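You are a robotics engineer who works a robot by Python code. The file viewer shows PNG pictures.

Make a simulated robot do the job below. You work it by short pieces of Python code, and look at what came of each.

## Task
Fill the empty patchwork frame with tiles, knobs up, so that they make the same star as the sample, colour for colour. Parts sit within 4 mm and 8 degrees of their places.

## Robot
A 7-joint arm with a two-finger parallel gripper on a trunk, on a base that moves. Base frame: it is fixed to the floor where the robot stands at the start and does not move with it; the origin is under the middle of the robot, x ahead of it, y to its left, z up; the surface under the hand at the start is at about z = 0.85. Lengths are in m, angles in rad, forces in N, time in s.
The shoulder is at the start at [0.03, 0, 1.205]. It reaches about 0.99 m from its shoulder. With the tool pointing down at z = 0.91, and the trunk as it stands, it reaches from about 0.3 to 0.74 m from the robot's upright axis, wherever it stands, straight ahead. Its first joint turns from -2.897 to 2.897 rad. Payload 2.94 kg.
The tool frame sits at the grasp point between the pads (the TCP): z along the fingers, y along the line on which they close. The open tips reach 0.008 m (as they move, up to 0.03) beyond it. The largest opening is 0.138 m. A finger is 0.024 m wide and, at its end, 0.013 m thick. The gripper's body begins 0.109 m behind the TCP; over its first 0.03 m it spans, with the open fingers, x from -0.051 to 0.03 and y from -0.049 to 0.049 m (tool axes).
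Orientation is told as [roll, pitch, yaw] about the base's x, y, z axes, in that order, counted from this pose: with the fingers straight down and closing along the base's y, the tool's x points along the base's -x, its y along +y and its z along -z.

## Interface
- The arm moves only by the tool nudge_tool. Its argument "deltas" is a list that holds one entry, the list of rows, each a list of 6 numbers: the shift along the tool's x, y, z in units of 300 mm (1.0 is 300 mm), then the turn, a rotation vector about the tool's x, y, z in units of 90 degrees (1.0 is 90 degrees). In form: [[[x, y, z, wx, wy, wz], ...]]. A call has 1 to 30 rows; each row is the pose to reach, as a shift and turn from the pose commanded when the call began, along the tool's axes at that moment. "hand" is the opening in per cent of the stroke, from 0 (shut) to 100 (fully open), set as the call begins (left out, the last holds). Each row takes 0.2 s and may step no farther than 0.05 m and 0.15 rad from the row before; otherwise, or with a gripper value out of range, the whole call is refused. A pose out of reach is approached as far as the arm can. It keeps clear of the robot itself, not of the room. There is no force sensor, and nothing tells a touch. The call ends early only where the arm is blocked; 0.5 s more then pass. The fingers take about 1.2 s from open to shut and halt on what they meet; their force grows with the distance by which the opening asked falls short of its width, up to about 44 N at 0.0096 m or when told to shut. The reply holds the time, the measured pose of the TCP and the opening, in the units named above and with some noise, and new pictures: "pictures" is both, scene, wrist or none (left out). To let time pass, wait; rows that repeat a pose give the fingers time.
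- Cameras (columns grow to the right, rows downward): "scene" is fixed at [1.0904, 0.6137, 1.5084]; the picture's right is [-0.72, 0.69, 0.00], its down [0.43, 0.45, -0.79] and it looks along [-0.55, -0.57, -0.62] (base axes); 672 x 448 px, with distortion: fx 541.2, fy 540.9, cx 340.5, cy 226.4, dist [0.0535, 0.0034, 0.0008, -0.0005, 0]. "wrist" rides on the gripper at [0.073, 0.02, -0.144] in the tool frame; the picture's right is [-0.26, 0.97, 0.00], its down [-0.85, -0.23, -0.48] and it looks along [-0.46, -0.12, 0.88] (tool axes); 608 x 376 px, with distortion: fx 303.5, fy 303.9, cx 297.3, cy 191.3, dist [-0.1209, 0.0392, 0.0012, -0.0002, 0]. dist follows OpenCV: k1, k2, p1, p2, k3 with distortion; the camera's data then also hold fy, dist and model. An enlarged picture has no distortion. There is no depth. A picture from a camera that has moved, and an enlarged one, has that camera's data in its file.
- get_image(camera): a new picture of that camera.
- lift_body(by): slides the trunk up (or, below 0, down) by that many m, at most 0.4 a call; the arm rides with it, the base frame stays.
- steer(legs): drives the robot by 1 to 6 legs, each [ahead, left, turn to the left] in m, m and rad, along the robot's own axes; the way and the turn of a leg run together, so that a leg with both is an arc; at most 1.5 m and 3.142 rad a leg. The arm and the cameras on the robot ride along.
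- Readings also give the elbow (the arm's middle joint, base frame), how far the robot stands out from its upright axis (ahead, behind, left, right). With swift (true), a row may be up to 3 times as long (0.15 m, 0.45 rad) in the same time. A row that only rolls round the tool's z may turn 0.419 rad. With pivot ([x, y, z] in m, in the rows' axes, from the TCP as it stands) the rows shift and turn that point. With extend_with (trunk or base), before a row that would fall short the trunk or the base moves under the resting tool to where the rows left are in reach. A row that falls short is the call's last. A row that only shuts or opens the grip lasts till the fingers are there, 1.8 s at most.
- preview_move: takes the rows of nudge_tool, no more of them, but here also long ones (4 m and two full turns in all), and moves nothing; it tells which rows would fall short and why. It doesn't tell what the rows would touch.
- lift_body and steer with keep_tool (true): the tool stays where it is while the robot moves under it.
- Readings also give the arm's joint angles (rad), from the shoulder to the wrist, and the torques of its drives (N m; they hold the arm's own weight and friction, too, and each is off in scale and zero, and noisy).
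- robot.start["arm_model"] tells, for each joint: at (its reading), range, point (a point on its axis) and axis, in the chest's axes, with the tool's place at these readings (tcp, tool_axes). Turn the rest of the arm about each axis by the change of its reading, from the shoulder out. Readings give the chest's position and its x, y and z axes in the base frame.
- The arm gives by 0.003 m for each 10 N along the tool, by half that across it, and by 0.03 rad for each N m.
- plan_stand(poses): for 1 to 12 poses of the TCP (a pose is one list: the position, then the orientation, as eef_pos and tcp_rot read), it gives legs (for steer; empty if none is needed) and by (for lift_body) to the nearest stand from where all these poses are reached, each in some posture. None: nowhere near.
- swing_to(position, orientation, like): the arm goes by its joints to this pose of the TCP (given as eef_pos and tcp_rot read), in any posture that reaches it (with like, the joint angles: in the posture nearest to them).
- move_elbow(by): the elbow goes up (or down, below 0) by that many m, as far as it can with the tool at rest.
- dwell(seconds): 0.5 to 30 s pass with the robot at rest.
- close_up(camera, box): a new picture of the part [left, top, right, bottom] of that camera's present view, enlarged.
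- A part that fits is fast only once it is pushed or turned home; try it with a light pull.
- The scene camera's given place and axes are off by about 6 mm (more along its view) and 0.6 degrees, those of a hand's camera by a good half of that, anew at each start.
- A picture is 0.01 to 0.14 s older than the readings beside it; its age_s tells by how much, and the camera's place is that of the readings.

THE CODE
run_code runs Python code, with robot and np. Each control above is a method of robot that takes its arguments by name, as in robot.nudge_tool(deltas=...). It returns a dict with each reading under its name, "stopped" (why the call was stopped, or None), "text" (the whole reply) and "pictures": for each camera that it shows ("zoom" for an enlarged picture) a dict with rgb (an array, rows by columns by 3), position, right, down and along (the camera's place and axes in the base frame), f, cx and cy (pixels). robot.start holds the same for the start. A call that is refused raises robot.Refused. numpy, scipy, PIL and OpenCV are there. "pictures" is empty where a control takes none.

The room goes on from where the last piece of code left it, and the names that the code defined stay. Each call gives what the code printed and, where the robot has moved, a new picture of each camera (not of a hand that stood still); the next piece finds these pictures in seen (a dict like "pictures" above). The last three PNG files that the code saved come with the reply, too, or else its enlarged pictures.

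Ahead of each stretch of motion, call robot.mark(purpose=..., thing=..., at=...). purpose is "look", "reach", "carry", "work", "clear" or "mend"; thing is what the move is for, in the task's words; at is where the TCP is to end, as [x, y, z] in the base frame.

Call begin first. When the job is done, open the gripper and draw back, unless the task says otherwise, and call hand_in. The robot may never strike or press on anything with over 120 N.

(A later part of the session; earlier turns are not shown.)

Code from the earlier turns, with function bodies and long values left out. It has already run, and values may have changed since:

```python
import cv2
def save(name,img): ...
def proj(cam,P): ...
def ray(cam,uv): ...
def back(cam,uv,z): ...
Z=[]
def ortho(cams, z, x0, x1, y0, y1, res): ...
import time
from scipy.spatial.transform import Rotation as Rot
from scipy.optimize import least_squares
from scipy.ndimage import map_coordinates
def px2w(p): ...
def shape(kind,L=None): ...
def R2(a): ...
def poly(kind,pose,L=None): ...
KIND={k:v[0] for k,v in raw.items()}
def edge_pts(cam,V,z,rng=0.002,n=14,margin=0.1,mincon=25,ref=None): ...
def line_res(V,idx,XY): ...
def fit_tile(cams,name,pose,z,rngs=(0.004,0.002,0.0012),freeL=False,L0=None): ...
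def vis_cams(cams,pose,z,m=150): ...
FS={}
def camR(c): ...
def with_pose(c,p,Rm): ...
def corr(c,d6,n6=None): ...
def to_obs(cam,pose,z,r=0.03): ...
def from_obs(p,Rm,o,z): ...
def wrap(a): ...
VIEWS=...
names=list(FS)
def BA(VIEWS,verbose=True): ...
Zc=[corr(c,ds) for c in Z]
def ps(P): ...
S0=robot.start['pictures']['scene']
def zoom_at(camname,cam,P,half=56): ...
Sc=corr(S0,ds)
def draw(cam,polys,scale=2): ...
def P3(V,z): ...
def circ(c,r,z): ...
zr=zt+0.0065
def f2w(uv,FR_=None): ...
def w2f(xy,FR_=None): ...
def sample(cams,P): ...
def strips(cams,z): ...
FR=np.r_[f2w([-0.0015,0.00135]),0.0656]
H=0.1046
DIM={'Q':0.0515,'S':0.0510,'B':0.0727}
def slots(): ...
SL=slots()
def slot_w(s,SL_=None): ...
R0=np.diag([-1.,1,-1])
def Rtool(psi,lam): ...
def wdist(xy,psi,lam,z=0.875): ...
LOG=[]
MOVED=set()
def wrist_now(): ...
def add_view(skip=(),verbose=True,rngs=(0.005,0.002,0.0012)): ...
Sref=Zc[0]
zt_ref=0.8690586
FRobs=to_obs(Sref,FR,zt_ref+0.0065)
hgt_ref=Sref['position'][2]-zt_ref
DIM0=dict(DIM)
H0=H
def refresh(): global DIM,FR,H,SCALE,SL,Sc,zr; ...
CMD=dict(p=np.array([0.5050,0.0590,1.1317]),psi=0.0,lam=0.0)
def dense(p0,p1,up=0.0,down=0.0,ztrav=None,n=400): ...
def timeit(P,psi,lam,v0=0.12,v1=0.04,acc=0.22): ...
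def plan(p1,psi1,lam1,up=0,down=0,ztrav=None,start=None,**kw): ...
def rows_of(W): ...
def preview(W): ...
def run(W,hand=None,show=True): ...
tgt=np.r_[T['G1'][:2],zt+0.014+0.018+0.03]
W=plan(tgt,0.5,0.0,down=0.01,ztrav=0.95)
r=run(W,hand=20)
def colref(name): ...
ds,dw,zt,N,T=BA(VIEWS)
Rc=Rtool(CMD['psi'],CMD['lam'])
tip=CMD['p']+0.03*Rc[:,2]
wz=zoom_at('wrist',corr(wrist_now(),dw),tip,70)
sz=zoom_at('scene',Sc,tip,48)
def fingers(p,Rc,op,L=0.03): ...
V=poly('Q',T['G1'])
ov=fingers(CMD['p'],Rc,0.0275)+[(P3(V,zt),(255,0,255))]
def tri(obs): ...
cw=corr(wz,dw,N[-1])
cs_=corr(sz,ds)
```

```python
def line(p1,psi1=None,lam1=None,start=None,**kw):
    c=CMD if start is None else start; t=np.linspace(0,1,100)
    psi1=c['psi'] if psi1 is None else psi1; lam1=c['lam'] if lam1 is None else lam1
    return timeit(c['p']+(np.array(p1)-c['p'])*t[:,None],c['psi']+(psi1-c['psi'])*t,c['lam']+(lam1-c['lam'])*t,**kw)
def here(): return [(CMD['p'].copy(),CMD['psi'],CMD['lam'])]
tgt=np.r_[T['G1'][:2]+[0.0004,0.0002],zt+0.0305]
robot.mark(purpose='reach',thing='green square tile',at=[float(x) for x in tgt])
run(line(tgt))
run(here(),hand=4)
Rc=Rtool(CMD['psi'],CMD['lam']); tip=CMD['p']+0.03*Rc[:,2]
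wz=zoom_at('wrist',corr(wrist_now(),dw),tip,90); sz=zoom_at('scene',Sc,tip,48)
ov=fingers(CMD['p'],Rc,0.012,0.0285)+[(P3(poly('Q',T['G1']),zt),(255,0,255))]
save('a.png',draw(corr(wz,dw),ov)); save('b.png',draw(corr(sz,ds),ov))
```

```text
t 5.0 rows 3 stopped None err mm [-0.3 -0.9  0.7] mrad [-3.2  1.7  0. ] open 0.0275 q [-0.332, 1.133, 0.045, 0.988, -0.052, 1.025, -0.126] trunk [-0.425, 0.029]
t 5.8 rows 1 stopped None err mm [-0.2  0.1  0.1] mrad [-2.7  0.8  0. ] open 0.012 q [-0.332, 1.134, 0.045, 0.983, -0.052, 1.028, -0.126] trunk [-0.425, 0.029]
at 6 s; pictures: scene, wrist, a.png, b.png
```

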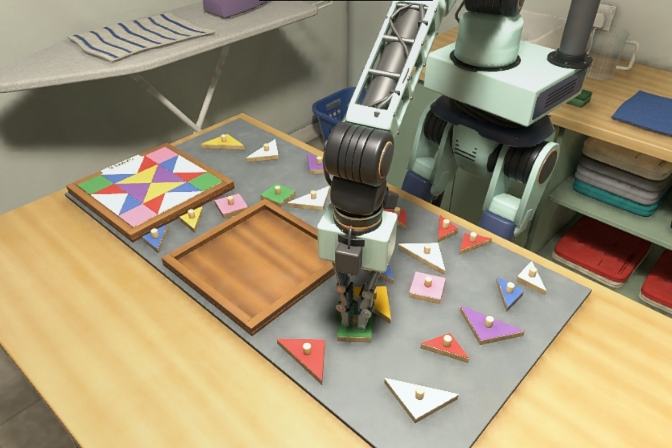

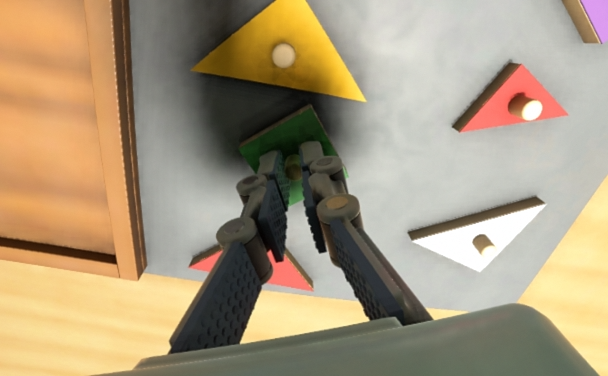

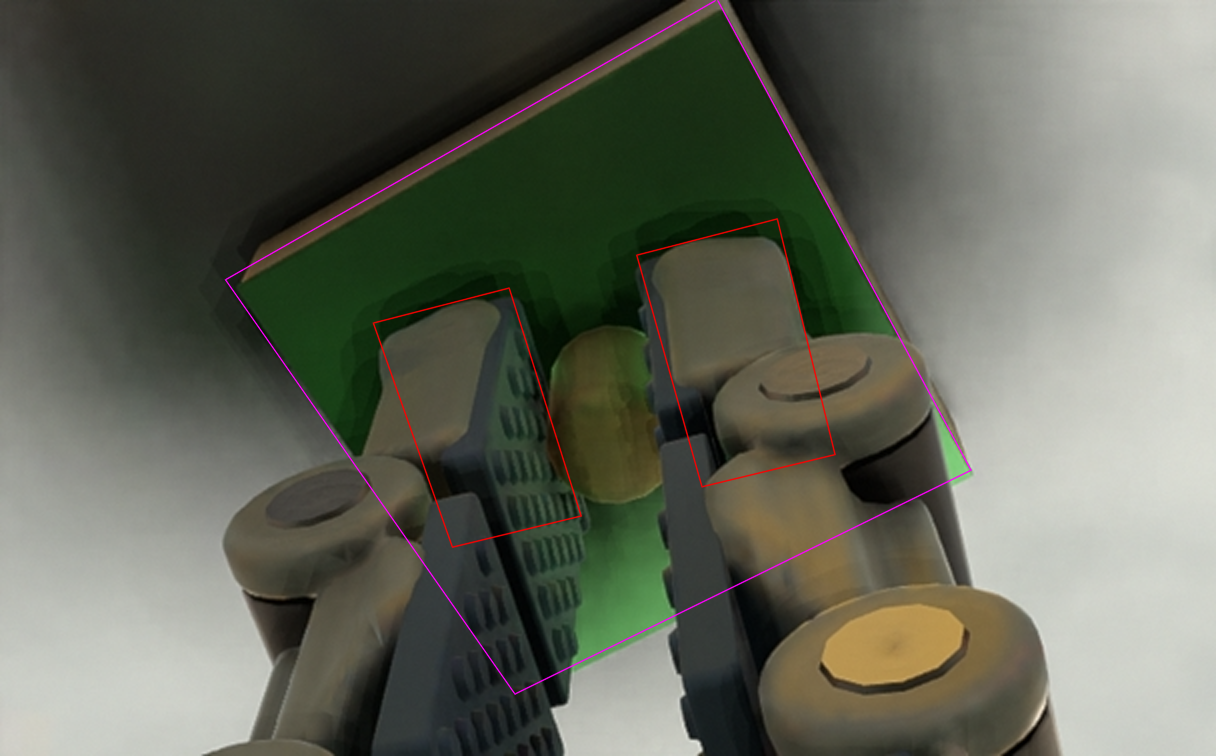

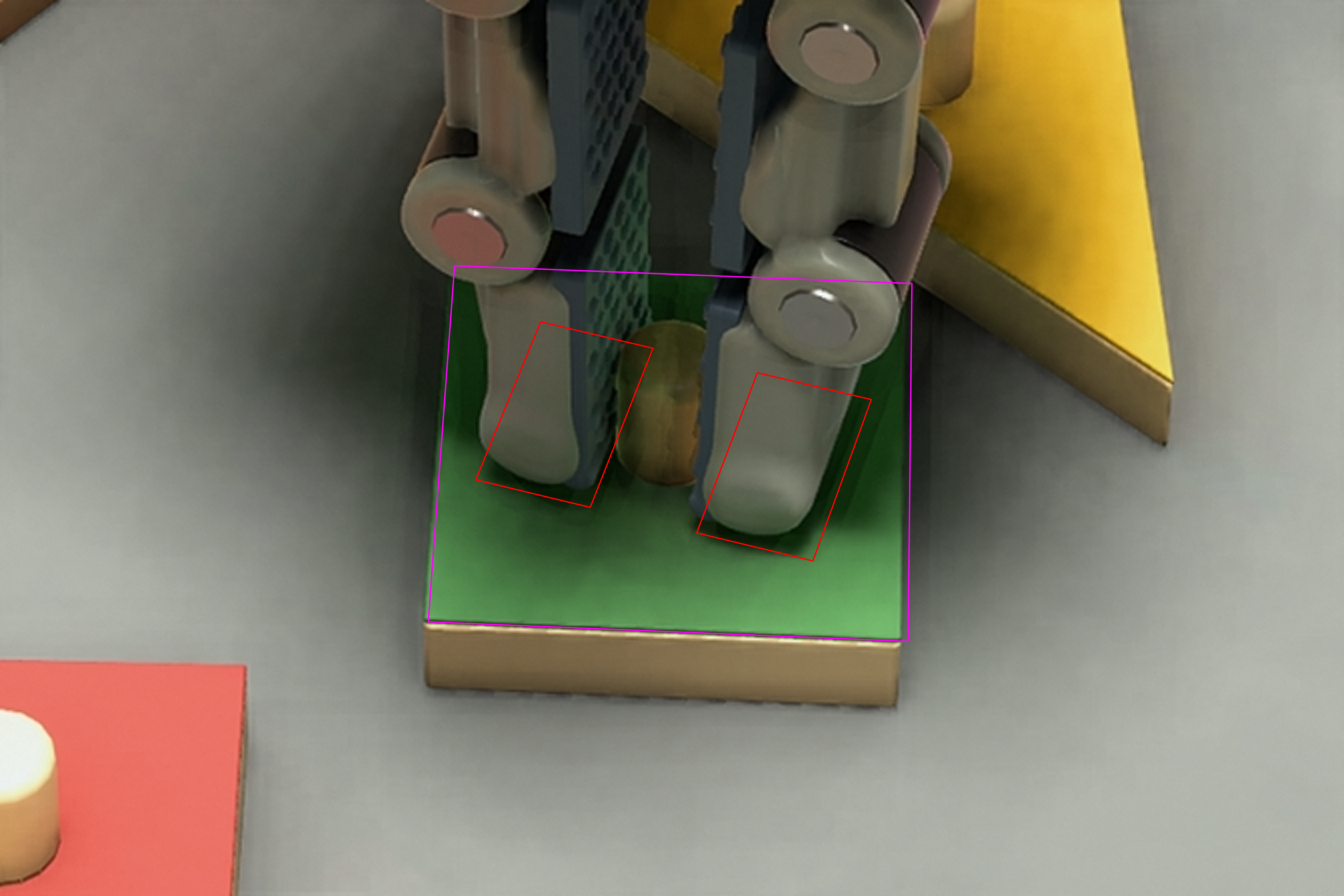

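```python
from scipy.ndimage import gaussian_filter1d
def seg_pts(cam,a,b,z,rng,n=14,margin=0.1,ref=None,mode='first',thr=0.05):
    """edge from a to b, inside on the left; returns pixel positions"""
    if '_f' not in cam: cam['_f']=cam['rgb'].astype(np.float32)
    img=cam['_f']; h,w=img.shape[:2]; M=101
    t=(b-a)/np.linalg.norm(b-a); nn=np.array([t[1],-t[0]]); s=np.linspace(-rng,rng,M)
    fr=np.linspace(margin,1-margin,n); off=np.array([-0.0005,-0.00025,0,0.00025,0.0005])
    Pp=(a+(b-a)*fr[:,None])[:,None,None]+s[None,:,None,None]*nn+off[None,None,:,None]*t
    Pp=np.concatenate([Pp,np.full(Pp.shape[:3]+(1,),z)],-1)
    front=((Pp-cam['position'])@cam['along']).min((1,2))>0.03
    uv=proj(cam,Pp); ok=front&(uv[...,0].min((1,2))>1)&(uv[...,1].min((1,2))>1)&(uv[...,0].max((1,2))<w-2)&(uv[...,1].max((1,2))<h-2)
    out=[]
    for i in np.nonzero(ok)[0]:
        u=uv[i]; prof=np.stack([map_coordinates(img[...,c],[u[...,1],u[...,0]],order=1).mean(1) for c in range(3)],-1)
        tt=u[M//2,-1]-u[M//2,0]; tt/=np.linalg.norm(tt); dn=(u[-1,2]-u[0,2])/(M-1); pl=abs(dn[0]*tt[1]-dn[1]*tt[0])
        if ref is not None and not ref(np.median(prof[:12],0)): continue
        g=gaussian_filter1d(prof,0.6/pl,axis=0,order=1,mode='nearest')/pl
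        lev=gaussian_filter1d(prof.mean(1),2.0/pl,mode='nearest')
        gm=np.linalg.norm(g,axis=1)/(lev+40)
        pk=[j for j in range(4,M-4) if gm[j]>=gm[j-1] and gm[j]>gm[j+1] and gm[j]>thr]
        if not pk: continue
        if mode=='max': j=max(pk,key=lambda j:gm[j])
        else:
            j=None
            for q in pk:
                near=gm[q:q+int(3.0/pl)+1].max()
                if gm[q]>0.4*near: j=q;break
            if j is None: continue
        if j<10: continue
        den=gm[j-1]-2*gm[j]+gm[j+1]; jj=j+0.5*(gm[j-1]-gm[j+1])/den
        out.append(np.array([np.interp(jj,np.arange(M),u[:,2,0]),np.interp(jj,np.arange(M),u[:,2,1])]))
    return out
def poly_obs(cams,V,z,rng,**kw):
    idx=[];rays=[]
    for c in cams:
        for i in range(len(V)):
            p=seg_pts(c,V[i],V[(i+1)%len(V)],z,rng,**kw)
            if p:
                r=ray(c,np.array(p))@camR(c); rays.append(r); idx+=[i]*len(p)
    return (np.array(idx),np.vstack(rays)) if idx else (np.zeros(0,int),np.zeros((0,3)))
def hit(p,Rm,rays,z):
    r=rays@Rm.T; return (p+r*((z-p[2])/r[:,2])[:,None])[:,:2]
def zoom_poly(camname,cam,V,z,minhalf=48,pad=8):
    W_,H_=(672,448) if camname=='scene' else (608,376)
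    P=P3(V,z); dd=(P-cam['position'])@camR(cam)
    if dd[:,2].min()<0.05 or np.abs(dd[:,0]/dd[:,2]).max()>1.6 or np.abs(dd[:,1]/dd[:,2]).max()>1.1: return None
    uv=proj(cam,P); lo=np.clip(uv.min(0),0,[W_,H_]); hi=np.clip(uv.max(0),0,[W_,H_])
    if (hi-lo).min()<12: return None
    half=int(min(W_//2-1,max(minhalf,(hi-lo)[0]/2+pad,((hi-lo)[1]/2+pad)*W_/H_)))
    return zoom_at(camname,cam,back(cam,(lo+hi)/2,z),half)
def scene_fit(name,pose,z,rngs=(0.003,0.0015,0.001),cams=None,sig=(0.003,0.05),freeL=False):
    kind=KIND[name]; pose=np.array(pose,float); p0=pose.copy(); L=DIM[kind]
    if cams is None: cams=[corr(zoom_poly('scene',Sc,poly(kind,pose),z),ds)]
    for rng in rngs:
        idx,rays=poly_obs(cams,poly(kind,pose,L),z,rng,ref=colref(name),n=20,margin=0.08 if rng<0.002 else 0.15)
        if len(idx)<6: return None
        XY=hit(cams[0]['position'],camR(cams[0]),rays,z)
        def res(p): return np.r_[line_res(poly(kind,p[:3],p[3] if freeL else L),idx,XY)*1000,(p[:3]-p0)/[sig[0],sig[0],sig[1]]*0.1,(p[3]-DIM[kind])*30]
        for fs in (0.6,0.15):
            s=least_squares(res,np.r_[pose,L],loss='cauchy',f_scale=fs,x_scale=[1e-3,1e-3,0.03,1e-3]); pose=s.x[:3]; L=s.x[3]
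    r=res(s.x)[:len(idx)]; good=np.abs(r)<0.35
    return dict(pose=pose,L=L,cnt=np.bincount(idx[good],minlength=len(shape(kind))),rms=float(np.sqrt(np.mean(r[good]**2))),cams=cams,idx=idx[good],rays=rays[good],edge=[round(float(np.mean(r[good&(idx==i)])),2) if (good&(idx==i)).any() else None for i in range(len(shape(kind)))])
for k in names:
    cs=[corr(c,ds) for c in vis_cams(Z,FS[k]['pose'],0.86)]
    f=scene_fit(k,T[k],zt,cams=cs,freeL=True)
    print(k,np.round((f['pose']-T[k])*1000,2),round(f['L']*1000,2),f['cnt'],round(f['rms'],3))
f=scene_fit('G1',T['G1'],zt); print(np.round((f['pose']-T['G1'])*1000,2),f['cnt'],f['rms'],f['edge'])
```

```text
xR [-0.04 -0.01  0.27] 71.66 [21 28 59] 0.044
W1 [-0.03  0.   -0.34] 72.09 [52 54 43] 0.015
G1 [-0.02  0.09  0.5 ] 50.89 [22 20 21 40] 0.057
Y1 [-0.04  0.05  2.08] 72.02 [25 20  8] 0.022
R1 [-0.06 -0.02 -0.11] 50.49 [36 47 33] 0.022
P1 [ 0.03  0.02 -0.3 ] 71.69 [32 24 20] 0.029
K1 [-0.02  0.05 -0.86] 51.05 [37 32 56 54] 0.037
B1 [ 0.03 -0.02  2.27] 50.2 [20 20 20] 0.036
B2 [-0.09 -0.08 -0.25] 50.07 [21 27 28] 0.021
xB [-0.07 -0.04 -0.02] 50.97 [31 20 40 62] 0.042
W2 [ 0.05  0.03 -0.08] 72.91 [40 21 20] 0.066
G2 [-0.05 -0.04  0.36] 50.92 [20 20 20 20] 0.024
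K2 [-0.03 -0.   -0.09] 51.13 [34 40 23 20] 0.053
xY [ 0.01 -0.07  0.15] 50.45 [34 27 15] 0.033
B3 [-0.02 -0.01 -0.05] 50.22 [20 35 40] 0.019
W3 [0.02 0.01 0.23] 72.37 [33 31 20] 0.053
B4 [-0.07 -0.02  1.76] 50.15 [48 54 50] 0.025
xW [-0.08 -0.01  2.79] 50.92 [38 22 28] 0.028
R2 [ 0.   -0.07 -3.39] 50.36 [22 20 17] 0.043
R3 [-0.04 -0.03  1.12] 50.29 [22 35 35] 0.053
R4 [-0.15  0.09  0.01] 50.41 [15 25 26] 0.049
P2 [-0.08 -0.13  0.32] 72.04 [54 27 31] 0.088
W4 [ 0.05  0.02 -1.35] 72.92 [20 22 24] 0.076
Y2 [ 0.01 -0.06  1.39] 72.48 [17 25 37] 0.071
[ 0.2  -0.69 -1.49] [20 18  2 19] 0.14294559512085378 [-0.01, -0.15, -0.18, -0.18]
at 6 s; pictures: 179_zoom.png
```

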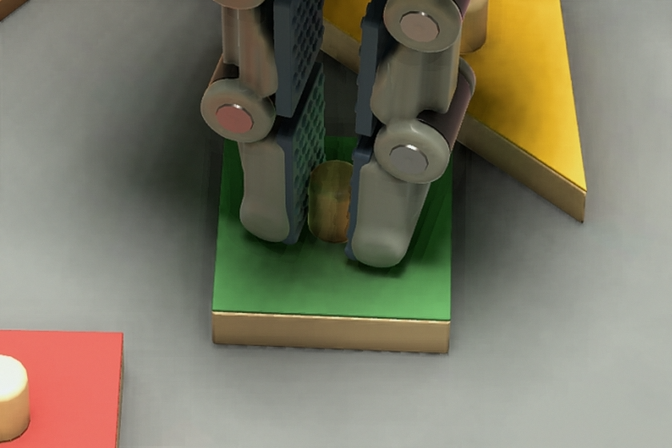

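```python
DIM0={'Q':0.05095/SCALE,'S':0.0503/SCALE,'B':0.0719/SCALE}
def slots():
    g=0.0005; Q,S,B=DIM['Q'],DIM['S'],DIM['B']; h=B/np.sqrt(2); out={}
    q=H-g-Q/2
    for k,sd in enumerate(['far','left','near','right']):
        Rk=R2(k*np.pi/2); a=k*np.pi/2
        out[('K' if k%2==0 else 'G')+'_'+sd]=('Q',np.r_[Rk@[q,q],a],Rk@[-0.0018,-0.0018])
        out['W_'+sd]=('B',np.r_[Rk@[H-g-h/3,0],a+np.pi],Rk@[-0.0018,0])
        v=H-g-Q-0.0007; u0=H-0.0009-S
        out['B_'+sd]=('S',np.r_[Rk@[u0+S/3,v-S/3],a+0.75*np.pi],Rk@[-0.003,-0.0012])
        out['R_'+sd]=('S',np.r_[Rk@[u0+S/3,-(v-S/3)],a-0.75*np.pi],Rk@[-0.003,0.0012])
        out[('P' if k%2==0 else 'Y')+'_'+sd]=('B',np.r_[Rk@[H-g-Q-0.0005-h/3,0],a+np.pi],Rk@[-0.0012,0])
    return out
refresh()
MOVED.add('G1')
v=add_view(); ds,dw,zt,N,T=BA(VIEWS); refresh()
PL={}   # placed tiles: name -> pose
RIMW=0.0147
def zin(): return zt+DZ
DZ=0.007
def static_tiles():
    return [(k,T[k],zt) for k in names if k not in MOVED]+[(k,p,zin()) for k,p in PL.items()]
def frame_poly(F=None): return f2w(shape('Q',2*(H+RIMW)),F)
def rimref(p):
    r,g,b=np.array(p)+1.0; return r>1.15*g and g>1.12*b and r>60
def measure(name,pose0,z0,zsig=0.001,pic=False,verbose=True):
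    """pose of a (held) tile from both cameras; the wrist camera is located on the things that lie still"""
    kind=KIND[name]; w=wrist_now(); wc=corr(w,dw); p_w=wc['position']; R_w=camR(wc); R_s=camR(Sc); p_s=Sc['position']
    st=[]
    for k,p,z in sorted(static_tiles(),key=lambda a:np.linalg.norm(a[1][:2]-pose0[:2])):
        if k==name or len(st)>=8: continue
        V=poly(KIND[k],p); zz_=zoom_poly('wrist',wc,V,z)
        if zz_ is not None: st.append((k,V,z,zz_))
    hw=zoom_poly('wrist',wc,poly(kind,pose0),z0,pad=14); hs=corr(zoom_poly('scene',Sc,poly(kind,pose0),z0),ds)
    fz=[robot.close_up(camera='wrist',box=[l,t,l+304,t+188])['pictures']['zoom'] for l in (0,304) for t in (0,170)]
    x=np.r_[pose0,z0,np.zeros(6)]; x0=x.copy()
    for rng in (0.0035,0.002,0.001):
        pw=p_w+x[4:7]; Rw=Rot.from_rotvec(x[7:]).as_matrix()@R_w; mk=lambda c: with_pose(c,pw,Rw)
        mg=0.08 if rng<0.003 else 0.16
        O=[(V,z,*poly_obs([mk(c)],V,z,rng,ref=colref(k),n=10,margin=0.15),1.0) for k,V,z,c in st]
        O.append((frame_poly(),zr,*poly_obs([mk(c) for c in fz],frame_poly(),zr,max(rng,0.0015),ref=rimref,n=24,margin=0.04,mode='max',thr=0.1),0.35))
        O=[o for o in O if len(o[2])]
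        Vh=poly(kind,x[:3])
        iw,rw=poly_obs([mk(hw)],Vh,x[3],rng,ref=colref(name),n=24,margin=mg); is_,rs=poly_obs([hs],Vh,x[3],rng,ref=colref(name),n=24,margin=mg)
        def parts(x):
            pw=p_w+x[4:7]; Rw=Rot.from_rotvec(x[7:]).as_matrix()@R_w; Vh=poly(kind,x[:3])
            return [line_res(Vh,iw,hit(pw,Rw,rw,x[3]))*1000,line_res(Vh,is_,hit(p_s,R_s,rs,x[3]))*1000]+[line_res(V,i,hit(pw,Rw,r,z))*1000*wt for V,z,i,r,wt in O]
        def res(x,fs):
            e=np.concatenate(parts(x)); e=np.sign(e)*fs*np.sqrt(np.log1p((e/fs)**2))/0.4
            return np.r_[e,(x-x0)/[.004,.004,.05,zsig,.001,.001,.001,.002,.002,.002]]
        for fs in (0.8,0.2): s=least_squares(res,x,args=(fs,),x_scale=1e-3); x=s.x
    sd=np.sqrt(np.diag(np.linalg.inv(s.jac.T@s.jac))); pr=parts(x); nv=len(shape(kind))
    ed=lambda i,e:[(int(((i==j)&(np.abs(e)<0.4)).sum()),round(float(np.median(e[(i==j)&(np.abs(e)<0.4)])),2) if ((i==j)&(np.abs(e)<0.4)).any() else None) for j in range(nv)]
    if verbose:
        print('  meas d(x,y,th,z)',np.round((x-x0)[:4]*1000,2),'sd',np.round(sd[:4]*1000,2),'cam',np.round(x[4:]*1000,1))
        print('  wrist',ed(iw,pr[0]),'scene',ed(is_,pr[1]),'static',[int((np.abs(e)<0.3).sum()) for e in pr[2:]])
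    pw=p_w+x[4:7]; Rw=Rot.from_rotvec(x[7:]).as_matrix()@R_w
    out=dict(pose=x[:3].copy(),z=x[3],sd=sd[:4],hw=with_pose(hw,pw,Rw),hs=hs,pw=pw,Rw=Rw,nw=int((np.abs(pr[0])<0.4).sum()),ns=int((np.abs(pr[1])<0.4).sum()))
    out['incam']=Rw.T@(np.r_[x[:2],x[3]]-pw)
    if pic:
        ov=[(P3(poly(kind,x[:3]),x[3]),(255,0,255))]
        save('a.png',np.hstack([cv2.resize(draw(out['hw'],ov,1),(721,448)),draw(hs,ov,1)]))
    return out
m=measure('G1',T['G1'],zt,zsig=0.002,pic=True); print(m['incam'])
m=measure('G1',m['pose'],zt,zsig=0.0001,pic=True); print(m['incam'])
```

```text
xR [0.2 1.6 1.1] 71.67 [6 6 9] 0.015
W1 [-0.1  0.7  2. ] 71.94 [14 14 14] 0.024
R1 [0.4 0.7 1.7] 50.25 [14 13 14] 0.015
cost 22.058130074215146 232
ds [ 0.0017  0.0019  0.0024 -0.0036 -0.0031 -0.0005] [0.0023 0.002  0.0026 0.0003 0.0023 0.0018]
dw [ 0.001   0.0004 -0.0005  0.0023  0.0022  0.0046] [0.0015 0.0018 0.0021 0.0011 0.0017 0.0026]
z 0.8703636226391568 0.0023551860945661154
N [[ 0.001   0.0002  0.0002  0.0008 -0.0003 -0.0001]
 [-0.0007 -0.0002  0.0001 -0.0006 -0.0001  0.0005]
 [ 0.0001  0.0006 -0.0006  0.      0.0001  0.0004]
 [-0.0003 -0.0006  0.0002  0.      0.0005 -0.0013]]
tile sd [0.00281453 0.00226809 0.00343198]
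  meas d(x,y,th,z) [ 0.14 -0.7   0.3  -0.23] sd [0.07 0.08 3.16 0.12] cam [-0.1 -0.7  0.3  0.3  1.2 -0.9]
  wrist [(7, 0.21), (18, 0.08), (24, 0.04), (9, 0.06)] scene [(24, 0.02), (21, -0.02), (4, 0.16), (24, 0.04)] static [29, 15, 29, 30, 33]
[-0.0017574  -0.01784814  0.19031007]
  meas d(x,y,th,z) [ 0.05  0.06 -0.31 -0.09] sd [0.07 0.07 3.24 0.08] cam [ 0.  -0.7  0.3  0.1  1.6 -0.7]
  wrist [(6, 0.12), (17, 0.08), (24, 0.1), (9, 0.04)] scene [(24, 0.07), (22, 0.01), (4, -0.02), (24, 0.06)] static [29, 15, 28, 30, 33]
[-0.00173707 -0.01777067  0.19021261]
at 6 s; pictures: a.png
```

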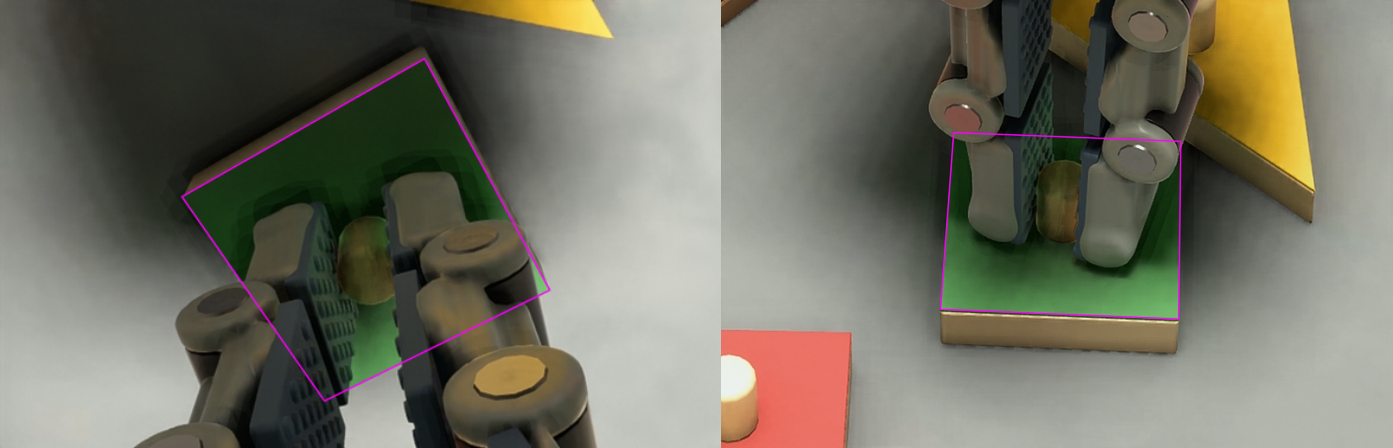

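```python
HOLD={}
def set_hold(name,pose,z):
    HOLD.update(name=name,d=R2(-CMD['psi'])@(pose[:2]-CMD['p'][:2]),dz=z-CMD['p'][2],dth=pose[2]-CMD['psi'])
def held_pred(): return np.r_[CMD['p'][:2]+R2(CMD['psi'])@HOLD['d'],CMD['psi']+HOLD['dth']],CMD['p'][2]+HOLD['dz']
def tool_for(pose,z):
    per=np.pi/2 if KIND[HOLD['name']]=='Q' else 2*np.pi
    psi=pose[2]-HOLD['dth']; ref=HOLD.get('psi_ref',CMD['psi']); psi=psi-per*np.round((psi-ref)/per)
    return np.r_[pose[:2]-R2(psi)@HOLD['d'],z-HOLD['dz']],psi
def entry(slot,f=1.0):
    p=SL[slot][1].copy(); p[:2]+=f*SL[slot][2]; return np.r_[f2w(p[:2]),p[2]+FR[2]]
def slot_err(slot,pose):
    per=np.pi/2 if SL[slot][0]=='Q' else 2*np.pi; a=pose[2]-FR[2]-SL[slot][1][2]; a-=per*np.round(a/per)
    return np.r_[(w2f(pose[:2])-SL[slot][1][:2])*1000,np.degrees(a)]
THING={'G':'green square tile','K':'pink square tile','W':'large white triangle tile','B':'small blue triangle tile','R':'small red triangle tile','P':'large purple triangle tile','Y':'large yellow triangle tile'}
def carry(slot,psi_ref,hov=0.0145):
    name=HOLD['name']; HOLD['psi_ref']=psi_ref; HOLD['slot']=slot
    p,psi=tool_for(entry(slot),zin()+hov)
    W=plan(p,psi,CMD['lam'],up=0.018,down=0.013,ztrav=zin()+0.040-HOLD['dz'])
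    t=preview(W)
    if 'every row is in reach' not in t: print(t); raise RuntimeError('reach')
    pf,_=tool_for(slot_w(slot),zin())
    robot.mark(purpose='carry',thing=THING[name[0]],at=[float(x) for x in pf])
    run(W); time.sleep(0.4)
    pose,z=held_pred(); m=measure(name,pose,z,pic=True); print('  off slot (mm,mm,deg)',np.round(slot_err(slot,m['pose']),2),'z over seat',round((m['z']-zin())*1000,2),'incam',np.round(m['incam']*1000,2))
    return m
set_hold('G1',m['pose'],zt); print(HOLD)
m=carry('G_left',-0.19)
```

```text
{'name': 'G1', 'd': array([-0.00049245, -0.00020194]), 'dz': np.float64(-0.031241715355511457), 'dth': np.float64(-1.318195423890515)}
t 8.4 rows 11 stopped None err mm [-0.1  0.7  0.7] mrad [-0.8  1.2  3.3] open 0.012 q [-0.195, 0.822, -0.094, 1.562, 0.098, 0.764, 0.244] trunk [-0.425, 0.029]
  meas d(x,y,th,z) [-0.92 -0.37 -0.05 -0.69] sd [0.08 0.09 3.1  0.11] cam [ 1.8 -0.3  1.4  0.6  2.   0.5]
  wrist [(6, 0.08), (17, 0.14), (24, 0.17), (9, 0.1)] scene [(24, 0.06), (24, -0.0), (10, 0.06), (11, 0.05)] static [21, 16, 32, 8, 22, 28, 32, 39, 54]
  off slot (mm,mm,deg) [ 0.86 -2.11 -0.  ] z over seat 13.81 incam [ -1.72 -17.77 190.47]
at 8 s; pictures: scene, wrist, a.png
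```

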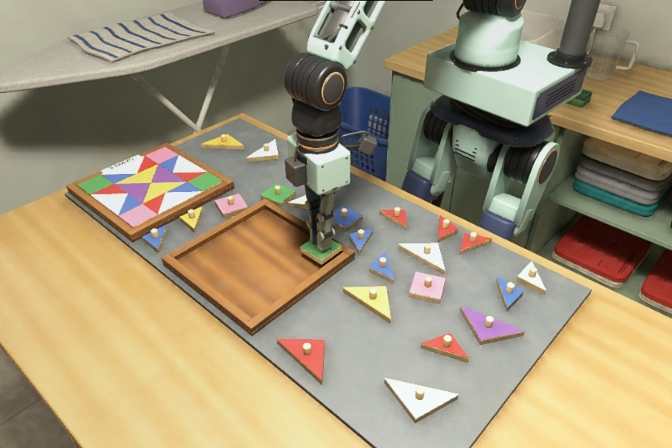

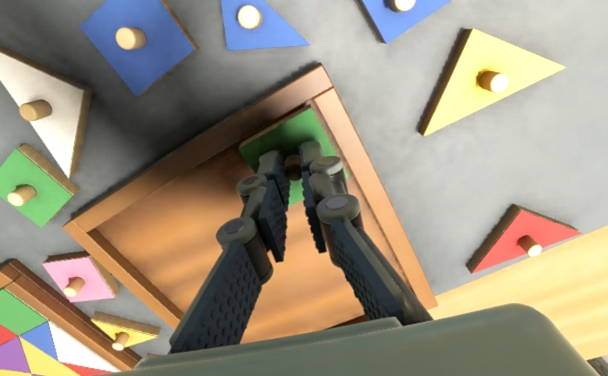

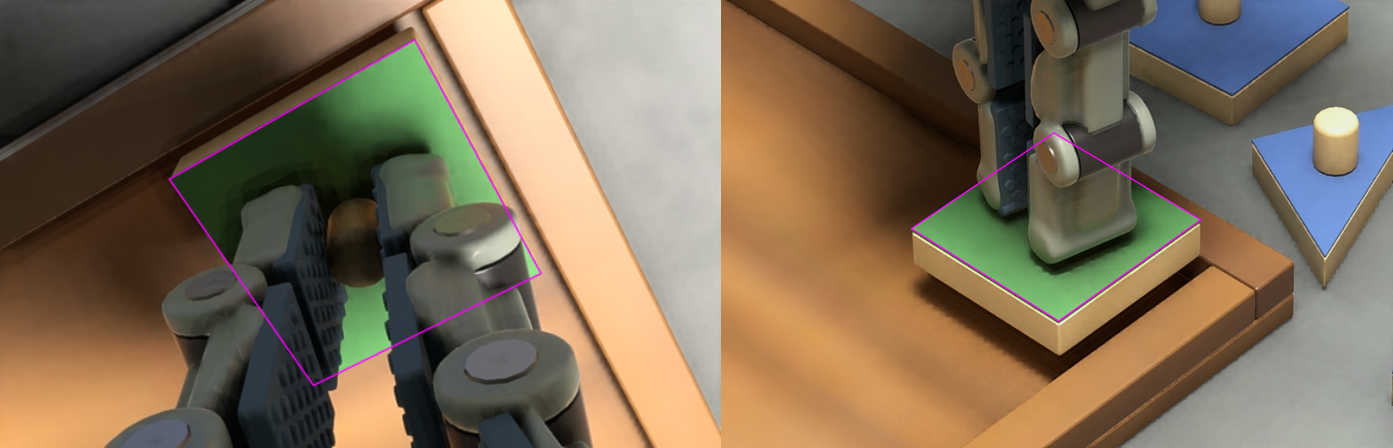

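```python
def seat(m,over=0.0006,f=0.8,slide=True):
    name=HOLD['name']; slot=HOLD['slot']; set_hold(name,m['pose'],m['z'])
    p1,psi=tool_for(entry(slot,f),zin()+0.0115); p2,_=tool_for(entry(slot,f),zin()+0.005); p3,_=tool_for(entry(slot,f*0.7),zin()+over+0.0008)
    p4,_=tool_for(slot_w(slot) if slide else entry(slot,f),zin()+over); l=CMD['lam']
    run([(p1,psi,l),(p2,psi,l),(p3,psi,l),(p4,psi,l)]); time.sleep(0.5)
    return check()
def check():
    name=HOLD['name']; slot=HOLD['slot']
    pose,z=held_pred(); m=measure(name,pose,z,pic=True); print('  off slot (mm,mm,deg)',np.round(slot_err(slot,m['pose']),2),'z over seat',round((m['z']-zin())*1000,2),'incam',np.round(m['incam']*1000,2))
    return m
m=seat(m,over=0.0007)
```

```text
t 9.5 rows 4 stopped None err mm [ 0.6 -1.1  0. ] mrad [-1.   0.2  3.2] open 0.012 q [-0.199, 0.848, -0.093, 1.56, 0.099, 0.74, 0.246] trunk [-0.425, 0.029]
  meas d(x,y,th,z) [0.8  0.04 1.98 0.25] sd [0.07 0.09 2.92 0.1 ] cam [ 0.2 -0.1  0.7  1.   1.5  0.8]
  wrist [(6, 0.02), (17, 0.04), (24, 0.02), (9, 0.11)] scene [(24, 0.02), (24, 0.03), (10, 0.02), (11, 0.07)] static [21, 16, 32, 20, 28, 25, 37, 53]
  off slot (mm,mm,deg) [ 0.8  -0.01  0.11] z over seat 0.95 incam [ -1.7  -17.71 190.4 ]
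at 9 s; pictures: scene, wrist, a.png
```

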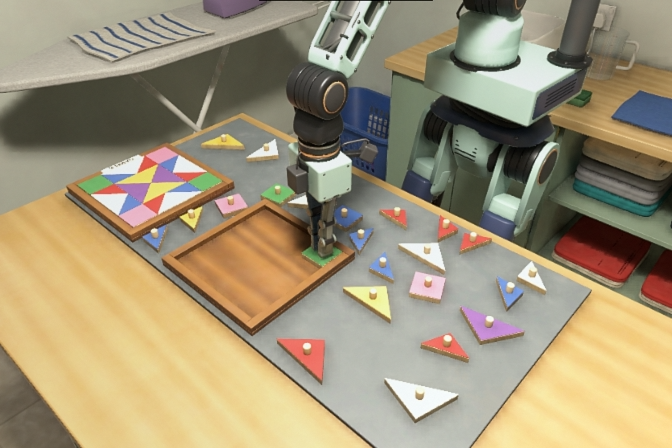

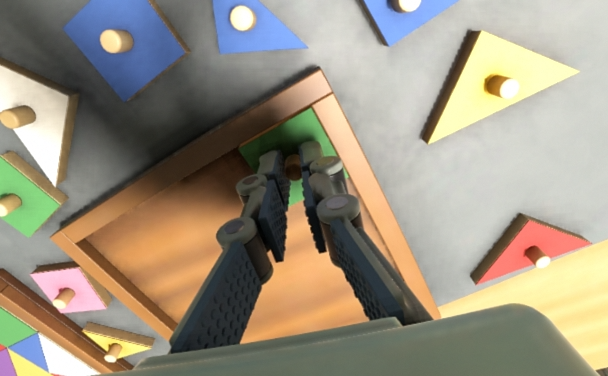

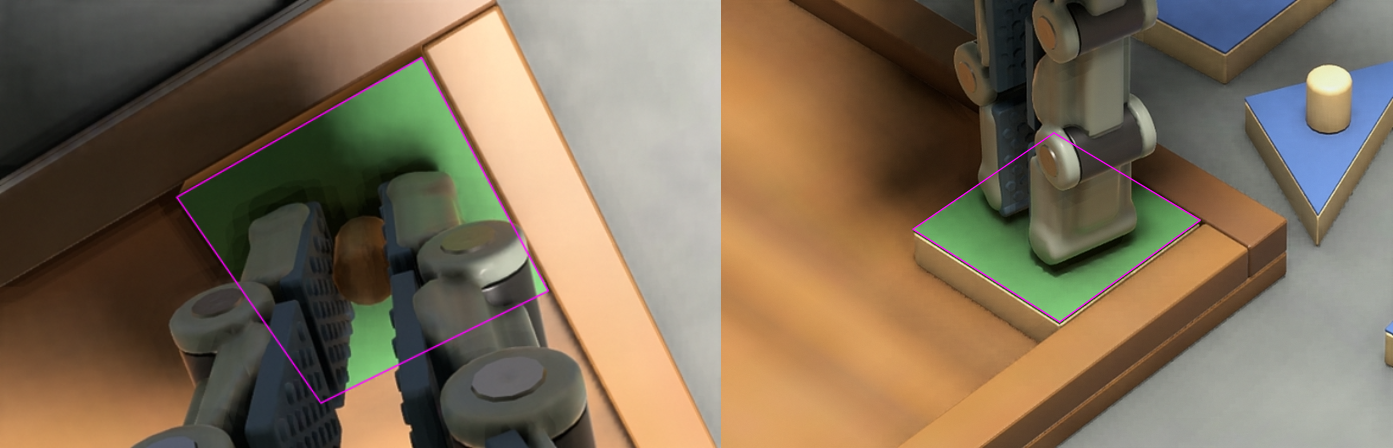

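```python
def trim(m,dz=0.0,gain=1.0):
    slot=HOLD['slot']; set_hold(HOLD['name'],m['pose'],m['z'])
    p,psi=tool_for(slot_w(slot),m['z']+dz); p=CMD['p']+(p-CMD['p'])*np.array([gain,gain,1])
    run([(p,psi,CMD['lam'])]); time.sleep(0.5); return check()
m=trim(m,dz=-0.0005)
```

```text
t 9.9 rows 1 stopped None err mm [-1.4 -0.2  0.8] mrad [-0.4 -2.   1.2] open 0.012 q [-0.201, 0.843, -0.094, 1.567, 0.101, 0.735, 0.251] trunk [-0.425, 0.029]
  meas d(x,y,th,z) [-0.24 -0.23 -0.34  0.16] sd [0.07 0.09 3.09 0.1 ] cam [ 0.4 -0.7  1.7  2.1  0.4  2.3]
  wrist [(6, 0.11), (16, 0.19), (24, 0.07), (9, 0.07)] scene [(24, 0.05), (24, -0.01), (10, -0.01), (11, 0.09)] static [21, 17, 33, 10, 20, 28, 25, 37, 54]
  off slot (mm,mm,deg) [-0.26 -0.21 -0.02] z over seat 0.61 incam [ -1.79 -17.74 190.82]
at 10 s; pictures: scene, wrist, a.png
```

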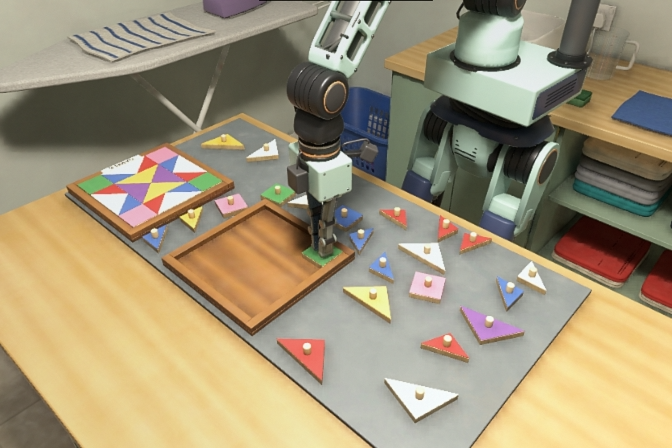

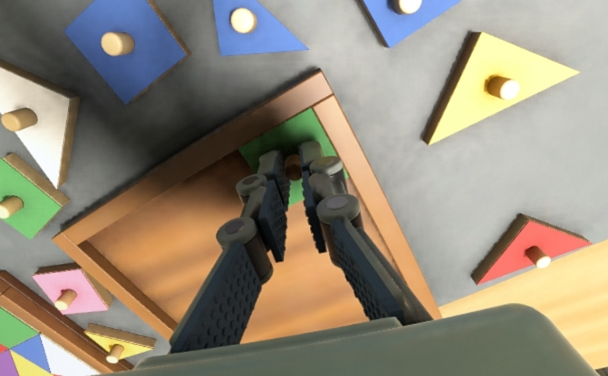

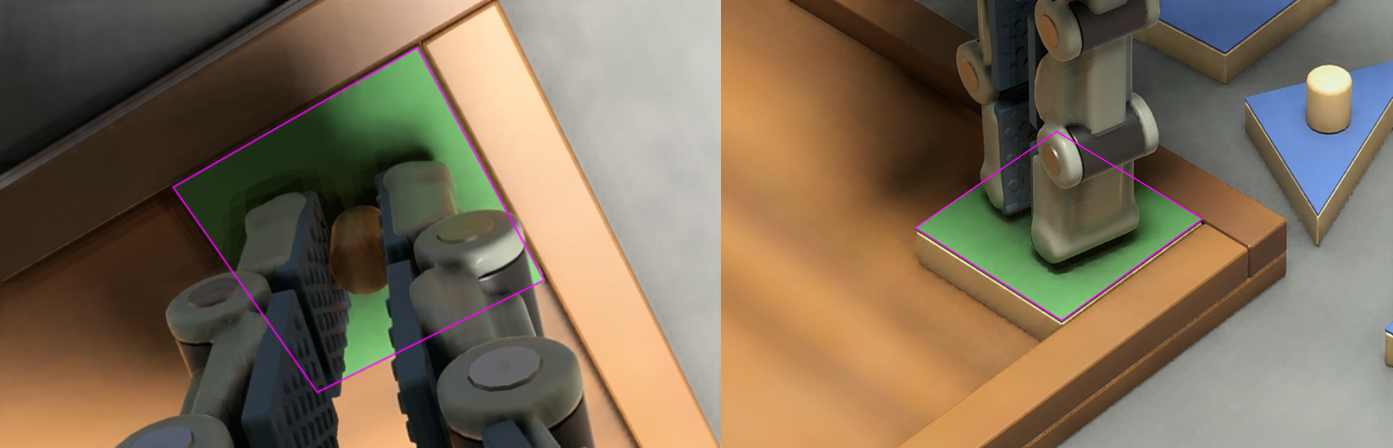

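```python
def release(meas=True):
    name=HOLD['name']; slot=HOLD['slot']; pose,z=held_pred()
    robot.mark(purpose='clear',thing=THING[name[0]],at=[float(x) for x in CMD['p']])
    run(here(),hand=17); time.sleep(0.4)
    m=measure(name,pose,zin(),zsig=0.001,pic=True,verbose=False); print('  released: off slot',np.round(slot_err(slot,m['pose']),2),'z over seat',round((m['z']-zin())*1000,2))
    PL[name]=m['pose']; SLOT_OF[name]=slot; return m
SLOT_OF={}
def grasp_pose(name,psi,lam):
    zt_=Rtool(psi,lam)[:,2]; htip=0.0025+0.012*np.sin(abs(lam))
    k=np.r_[T[name][:2]+R2(psi)@[0.0006,0.0002],zt+htip+0.005*np.cos(lam)]
    return k-(0.0283-0.005)*zt_
def pick(name,psi,lam=0.0):
    p=grasp_pose(name,psi,lam)
    W=plan(p,psi,lam,up=0.016,down=0.022,ztrav=max(CMD['p'][2]+0.034,p[2]+0.04))
    t=preview(W)
    if 'every row is in reach' not in t: print(t); raise RuntimeError('reach')
    robot.mark(purpose='reach',thing=THING[name[0]],at=[float(x) for x in p])
    run(W); time.sleep(0.3)
def close(name):
    r=run(here(),hand=4); time.sleep(0.3); MOVED.add(name)
    m=measure(name,T[name],zt,zsig=0.0002,pic=True); set_hold(name,m['pose'],zt); print('  hold',np.round(HOLD['d']*1000,2),round(HOLD['dz']*1000,2),'incam',np.round(m['incam']*1000,2))
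    if not 0.0095<r['opening']<0.0135: raise RuntimeError('grip')
    return m
def survey(which=None):
    for k in (PL if which is None else which):
        f=scene_fit(k,PL[k],zin(),rngs=(0.0015,0.001),sig=(0.001,0.02))
        if f is None: print('  ',k,'hidden'); continue
        ok=(f['cnt']>=6).sum()>=3
        print('  ',k,SLOT_OF[k],np.round(slot_err(SLOT_OF[k],f['pose']),2),f['cnt'],f['edge'],'' if ok else '(partial)')
        if ok: PL[k]=f['pose']
m=release()
pick('K2',-0.2)
survey()
v=add_view()
```

```text
t 10.5 rows 1 stopped None err mm [-1.5  0.   0.7] mrad [-2.   0.4 -1.8] open 0.0237 q [-0.201, 0.845, -0.094, 1.566, 0.101, 0.737, 0.253] trunk [-0.425, 0.029]
  released: off slot [-0.32  0.07 -0.24] z over seat 1.0
t 13.3 rows 12 stopped None err mm [-0.  -0.7 -0.2] mrad [1.2 0.8 1. ] open 0.0237 q [0.232, 0.963, -0.089, 1.346, 0.098, 0.84, -0.15] trunk [-0.425, 0.029]
   G1 G_left [-1.14 -0.72 -0.29] [20 20 20 20] [0.06, 0.07, 0.06, 0.08] 
xY [-0.6  0.4  1.1] 50.55 [ 7 10 14] 0.021
at 13 s; pictures: scene, wrist, a.png
```

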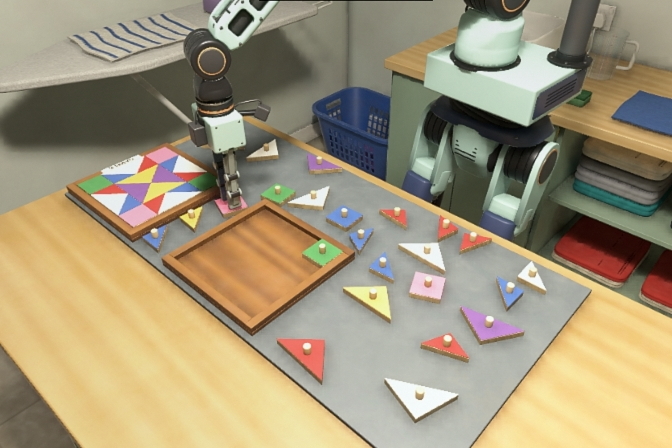

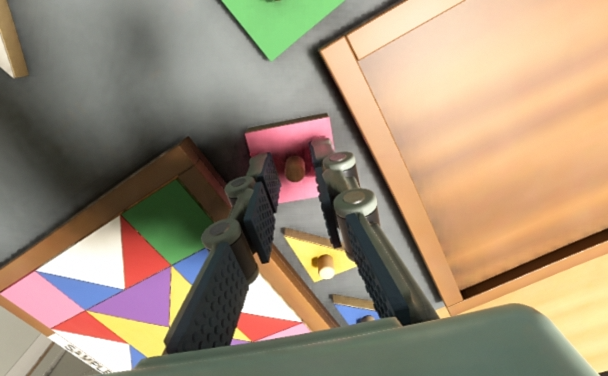

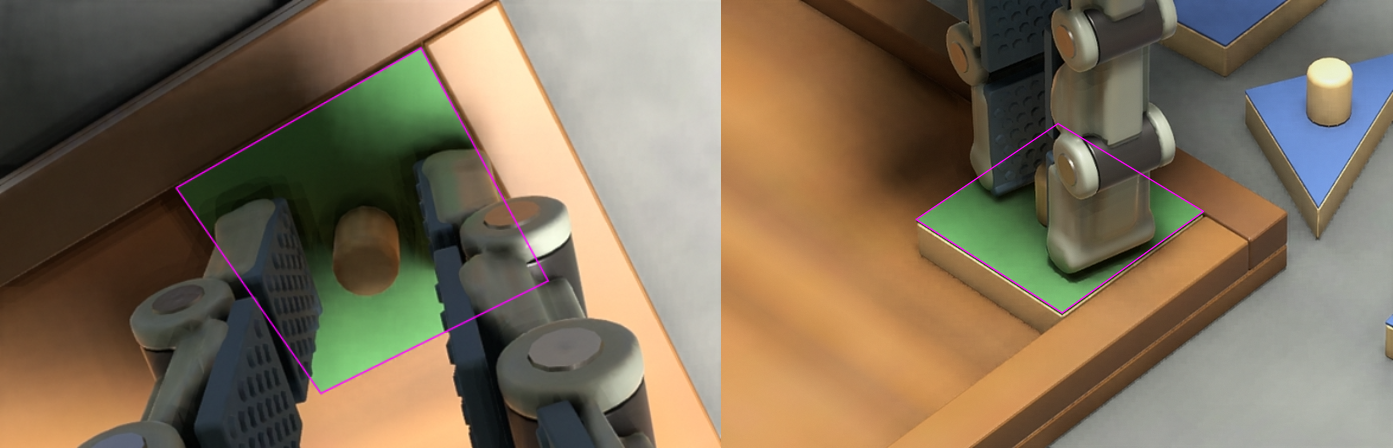

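```python
VIEWS.pop()
DZ=0.008; survey()
m=close('K2')
m=carry('K_near',0.14)
```

```text
G1 G_left [-0.25  0.13 -0.29] [20 20 20 20] [0.03, 0.04, 0.03, 0.05] 
t 14.0 rows 1 stopped None err mm [-0.  -0.8 -0.4] mrad [0.2 1.  1. ] open 0.0122 q [0.232, 0.963, -0.089, 1.346, 0.098, 0.84, -0.15] trunk [-0.425, 0.029]
  meas d(x,y,th,z) [-0.13  0.02  6.28 -0.11] sd [0.08 0.12 3.12 0.1 ] cam [-0.2  0.1  0.8 -0.2 -1.1 -0.8]
  wrist [(12, 0.01), (24, 0.01), (9, 0.19), (6, 0.11)] scene [(24, 0.06), (24, 0.03), (6, 0.3), (24, 0.02)] static [16, 18, 10, 26]
  hold [-0.73 -0.2 ] -30.8 incam [ -1.54 -16.91 189.55]
t 16.1 rows 8 stopped None err mm [ 0.4  0.3 -0.3] mrad [-2.2  1.7 -0.2] open 0.0122 q [0.131, 0.845, -0.017, 1.51, 0.014, 0.789, -0.284] trunk [-0.425, 0.029]
  meas d(x,y,th,z) [ 0.11  1.02 -1.61  0.44] sd [0.08 0.11 3.49 0.1 ] cam [-0.6  0.1  1.  -0.1  0.8 -0.7]
  wrist [(12, -0.03), (24, -0.02), (7, 0.28), (6, 0.31)] scene [(24, 0.08), (11, 0.07), (0, None), (24, -0.0)] static [37, 20, 40, 1, 10, 58]
  off slot (mm,mm,deg) [ 1.98  2.81 -0.09] z over seat 14.94 incam [ -1.57 -17.02 189.87]
at 16 s; pictures: scene, wrist, a.png
```

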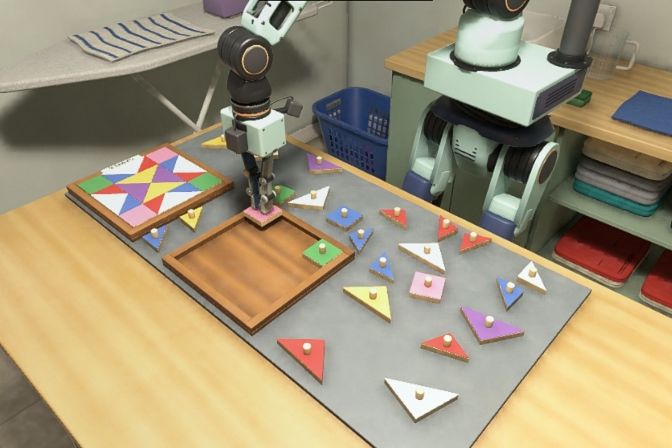

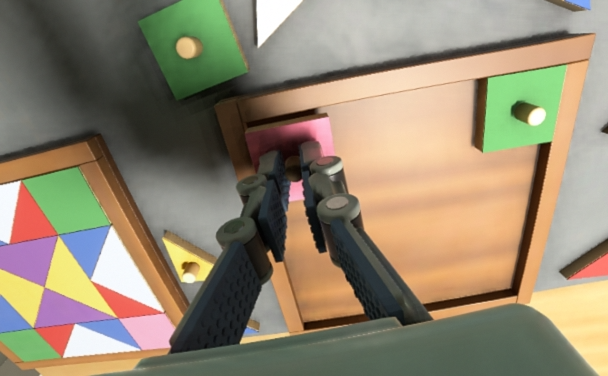

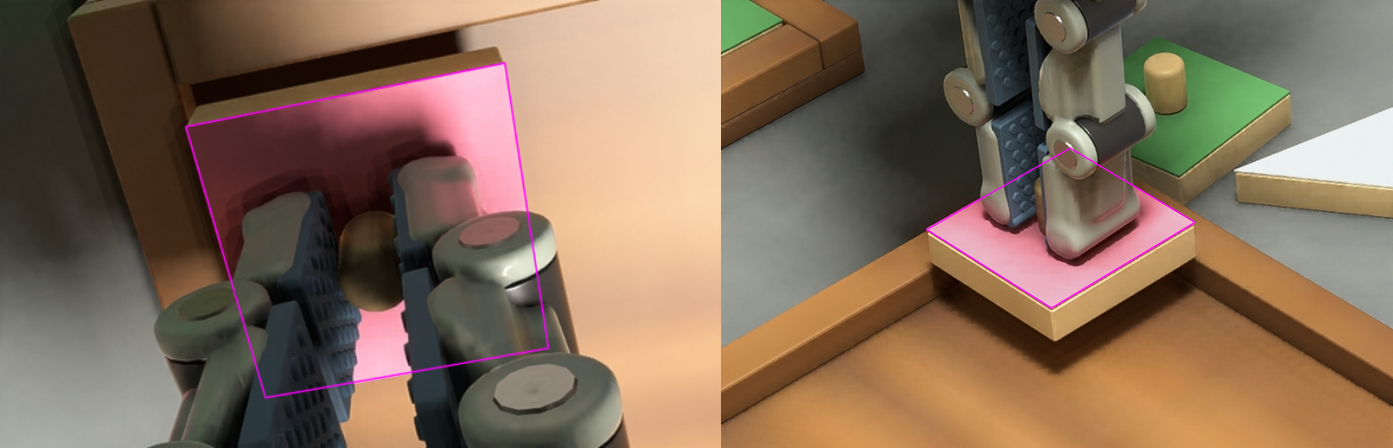

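```python
m=seat(m,over=0.0004)
```

```text
t 17.3 rows 4 stopped None err mm [-0.4 -0.6  0.1] mrad [-2.2  1.7 -1.8] open 0.0122 q [0.136, 0.869, -0.017, 1.513, 0.014, 0.759, -0.29] trunk [-0.425, 0.029]
  meas d(x,y,th,z) [-0.09 -0.17 -1.04 -0.43] sd [0.08 0.11 3.38 0.1 ] cam [0.8 0.2 0.7 0.1 0.5 0.6]
  wrist [(12, -0.01), (24, 0.01), (6, 0.18), (6, 0.29)] scene [(24, 0.06), (11, 0.04), (0, None), (24, 0.0)] static [37, 17, 40, 1, 5, 49]
  off slot (mm,mm,deg) [-0.1  -0.16 -0.06] z over seat -0.03 incam [ -1.62 -17.   189.77]
at 17 s; pictures: scene, wrist, a.png
```

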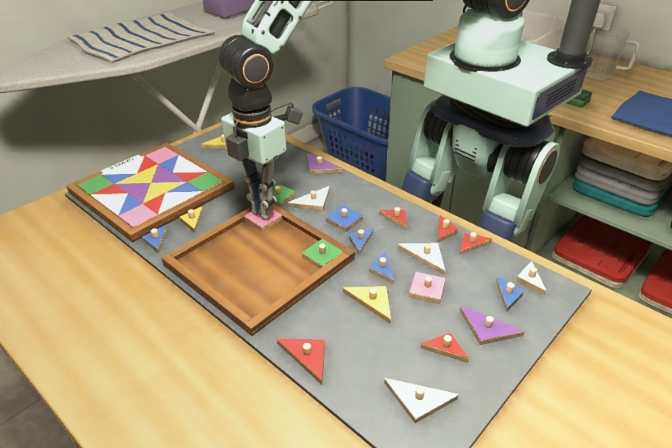

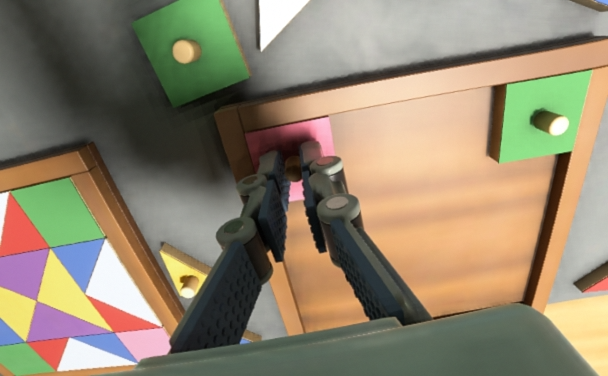

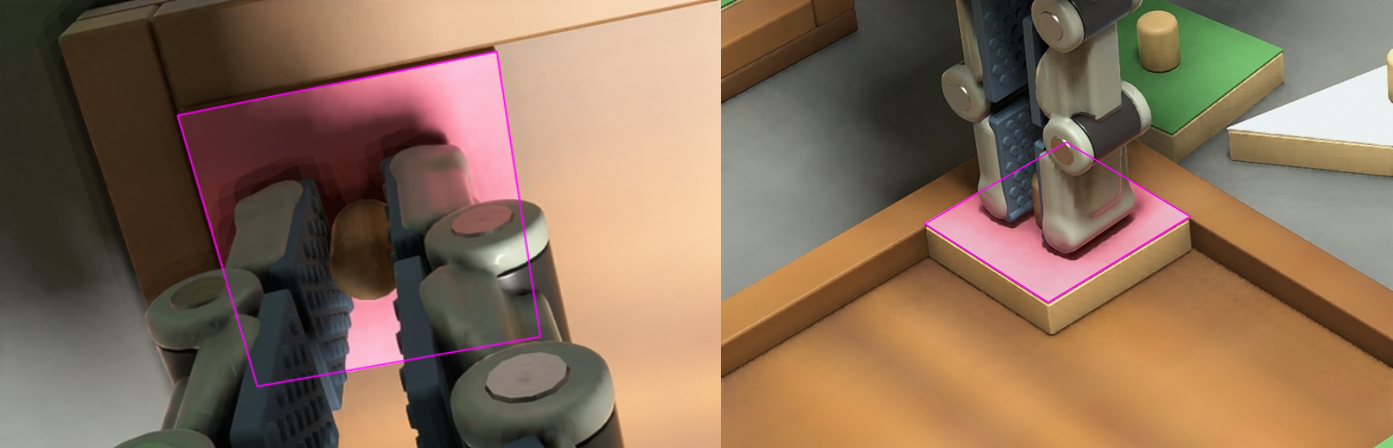

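```python
m=release()
print(wdist(slot_w('G_right')[:2],-0.11,0.12))
pick('G2',0.03,0.12)
survey()
def look_grip(name):
    tip=np.r_[T[name][:2],zt+0.005]; wc=corr(wrist_now(),dw)
    a=zoom_at('wrist',wc,tip,75)['rgb']; b=zoom_at('scene',Sc,tip,40)['rgb']; save('b.png',np.hstack([cv2.resize(a,(721,448)),b]))
look_grip('G2')
```

```text
t 17.8 rows 1 stopped None err mm [-0.4 -0.7 -0. ] mrad [-2.1  0.7 -1.8] open 0.0239 q [0.138, 0.869, -0.016, 1.513, 0.014, 0.759, -0.291] trunk [-0.425, 0.029]
  released: off slot [-0.09 -0.07 -0.09] z over seat -0.11
(np.float64(0.6803531651227408), np.float64(-0.10145876005409256))
t 19.8 rows 8 stopped None err mm [-0.9 -0.7 -0.6] mrad [1.9 3.1 5.2] open 0.0239 q [0.302, 0.705, 0.012, 1.904, 0.073, 0.422, -0.391] trunk [-0.425, 0.029]
   G1 G_left [-0.26  0.13 -0.29] [20 20 20 20] [0.03, 0.04, 0.03, 0.05] 
   K2 K_near [-0.03 -0.06 -0.18] [20 20 20 20] [0.11, 0.05, 0.11, 0.05]
at 20 s; pictures: scene, wrist, a.png, b.png
```

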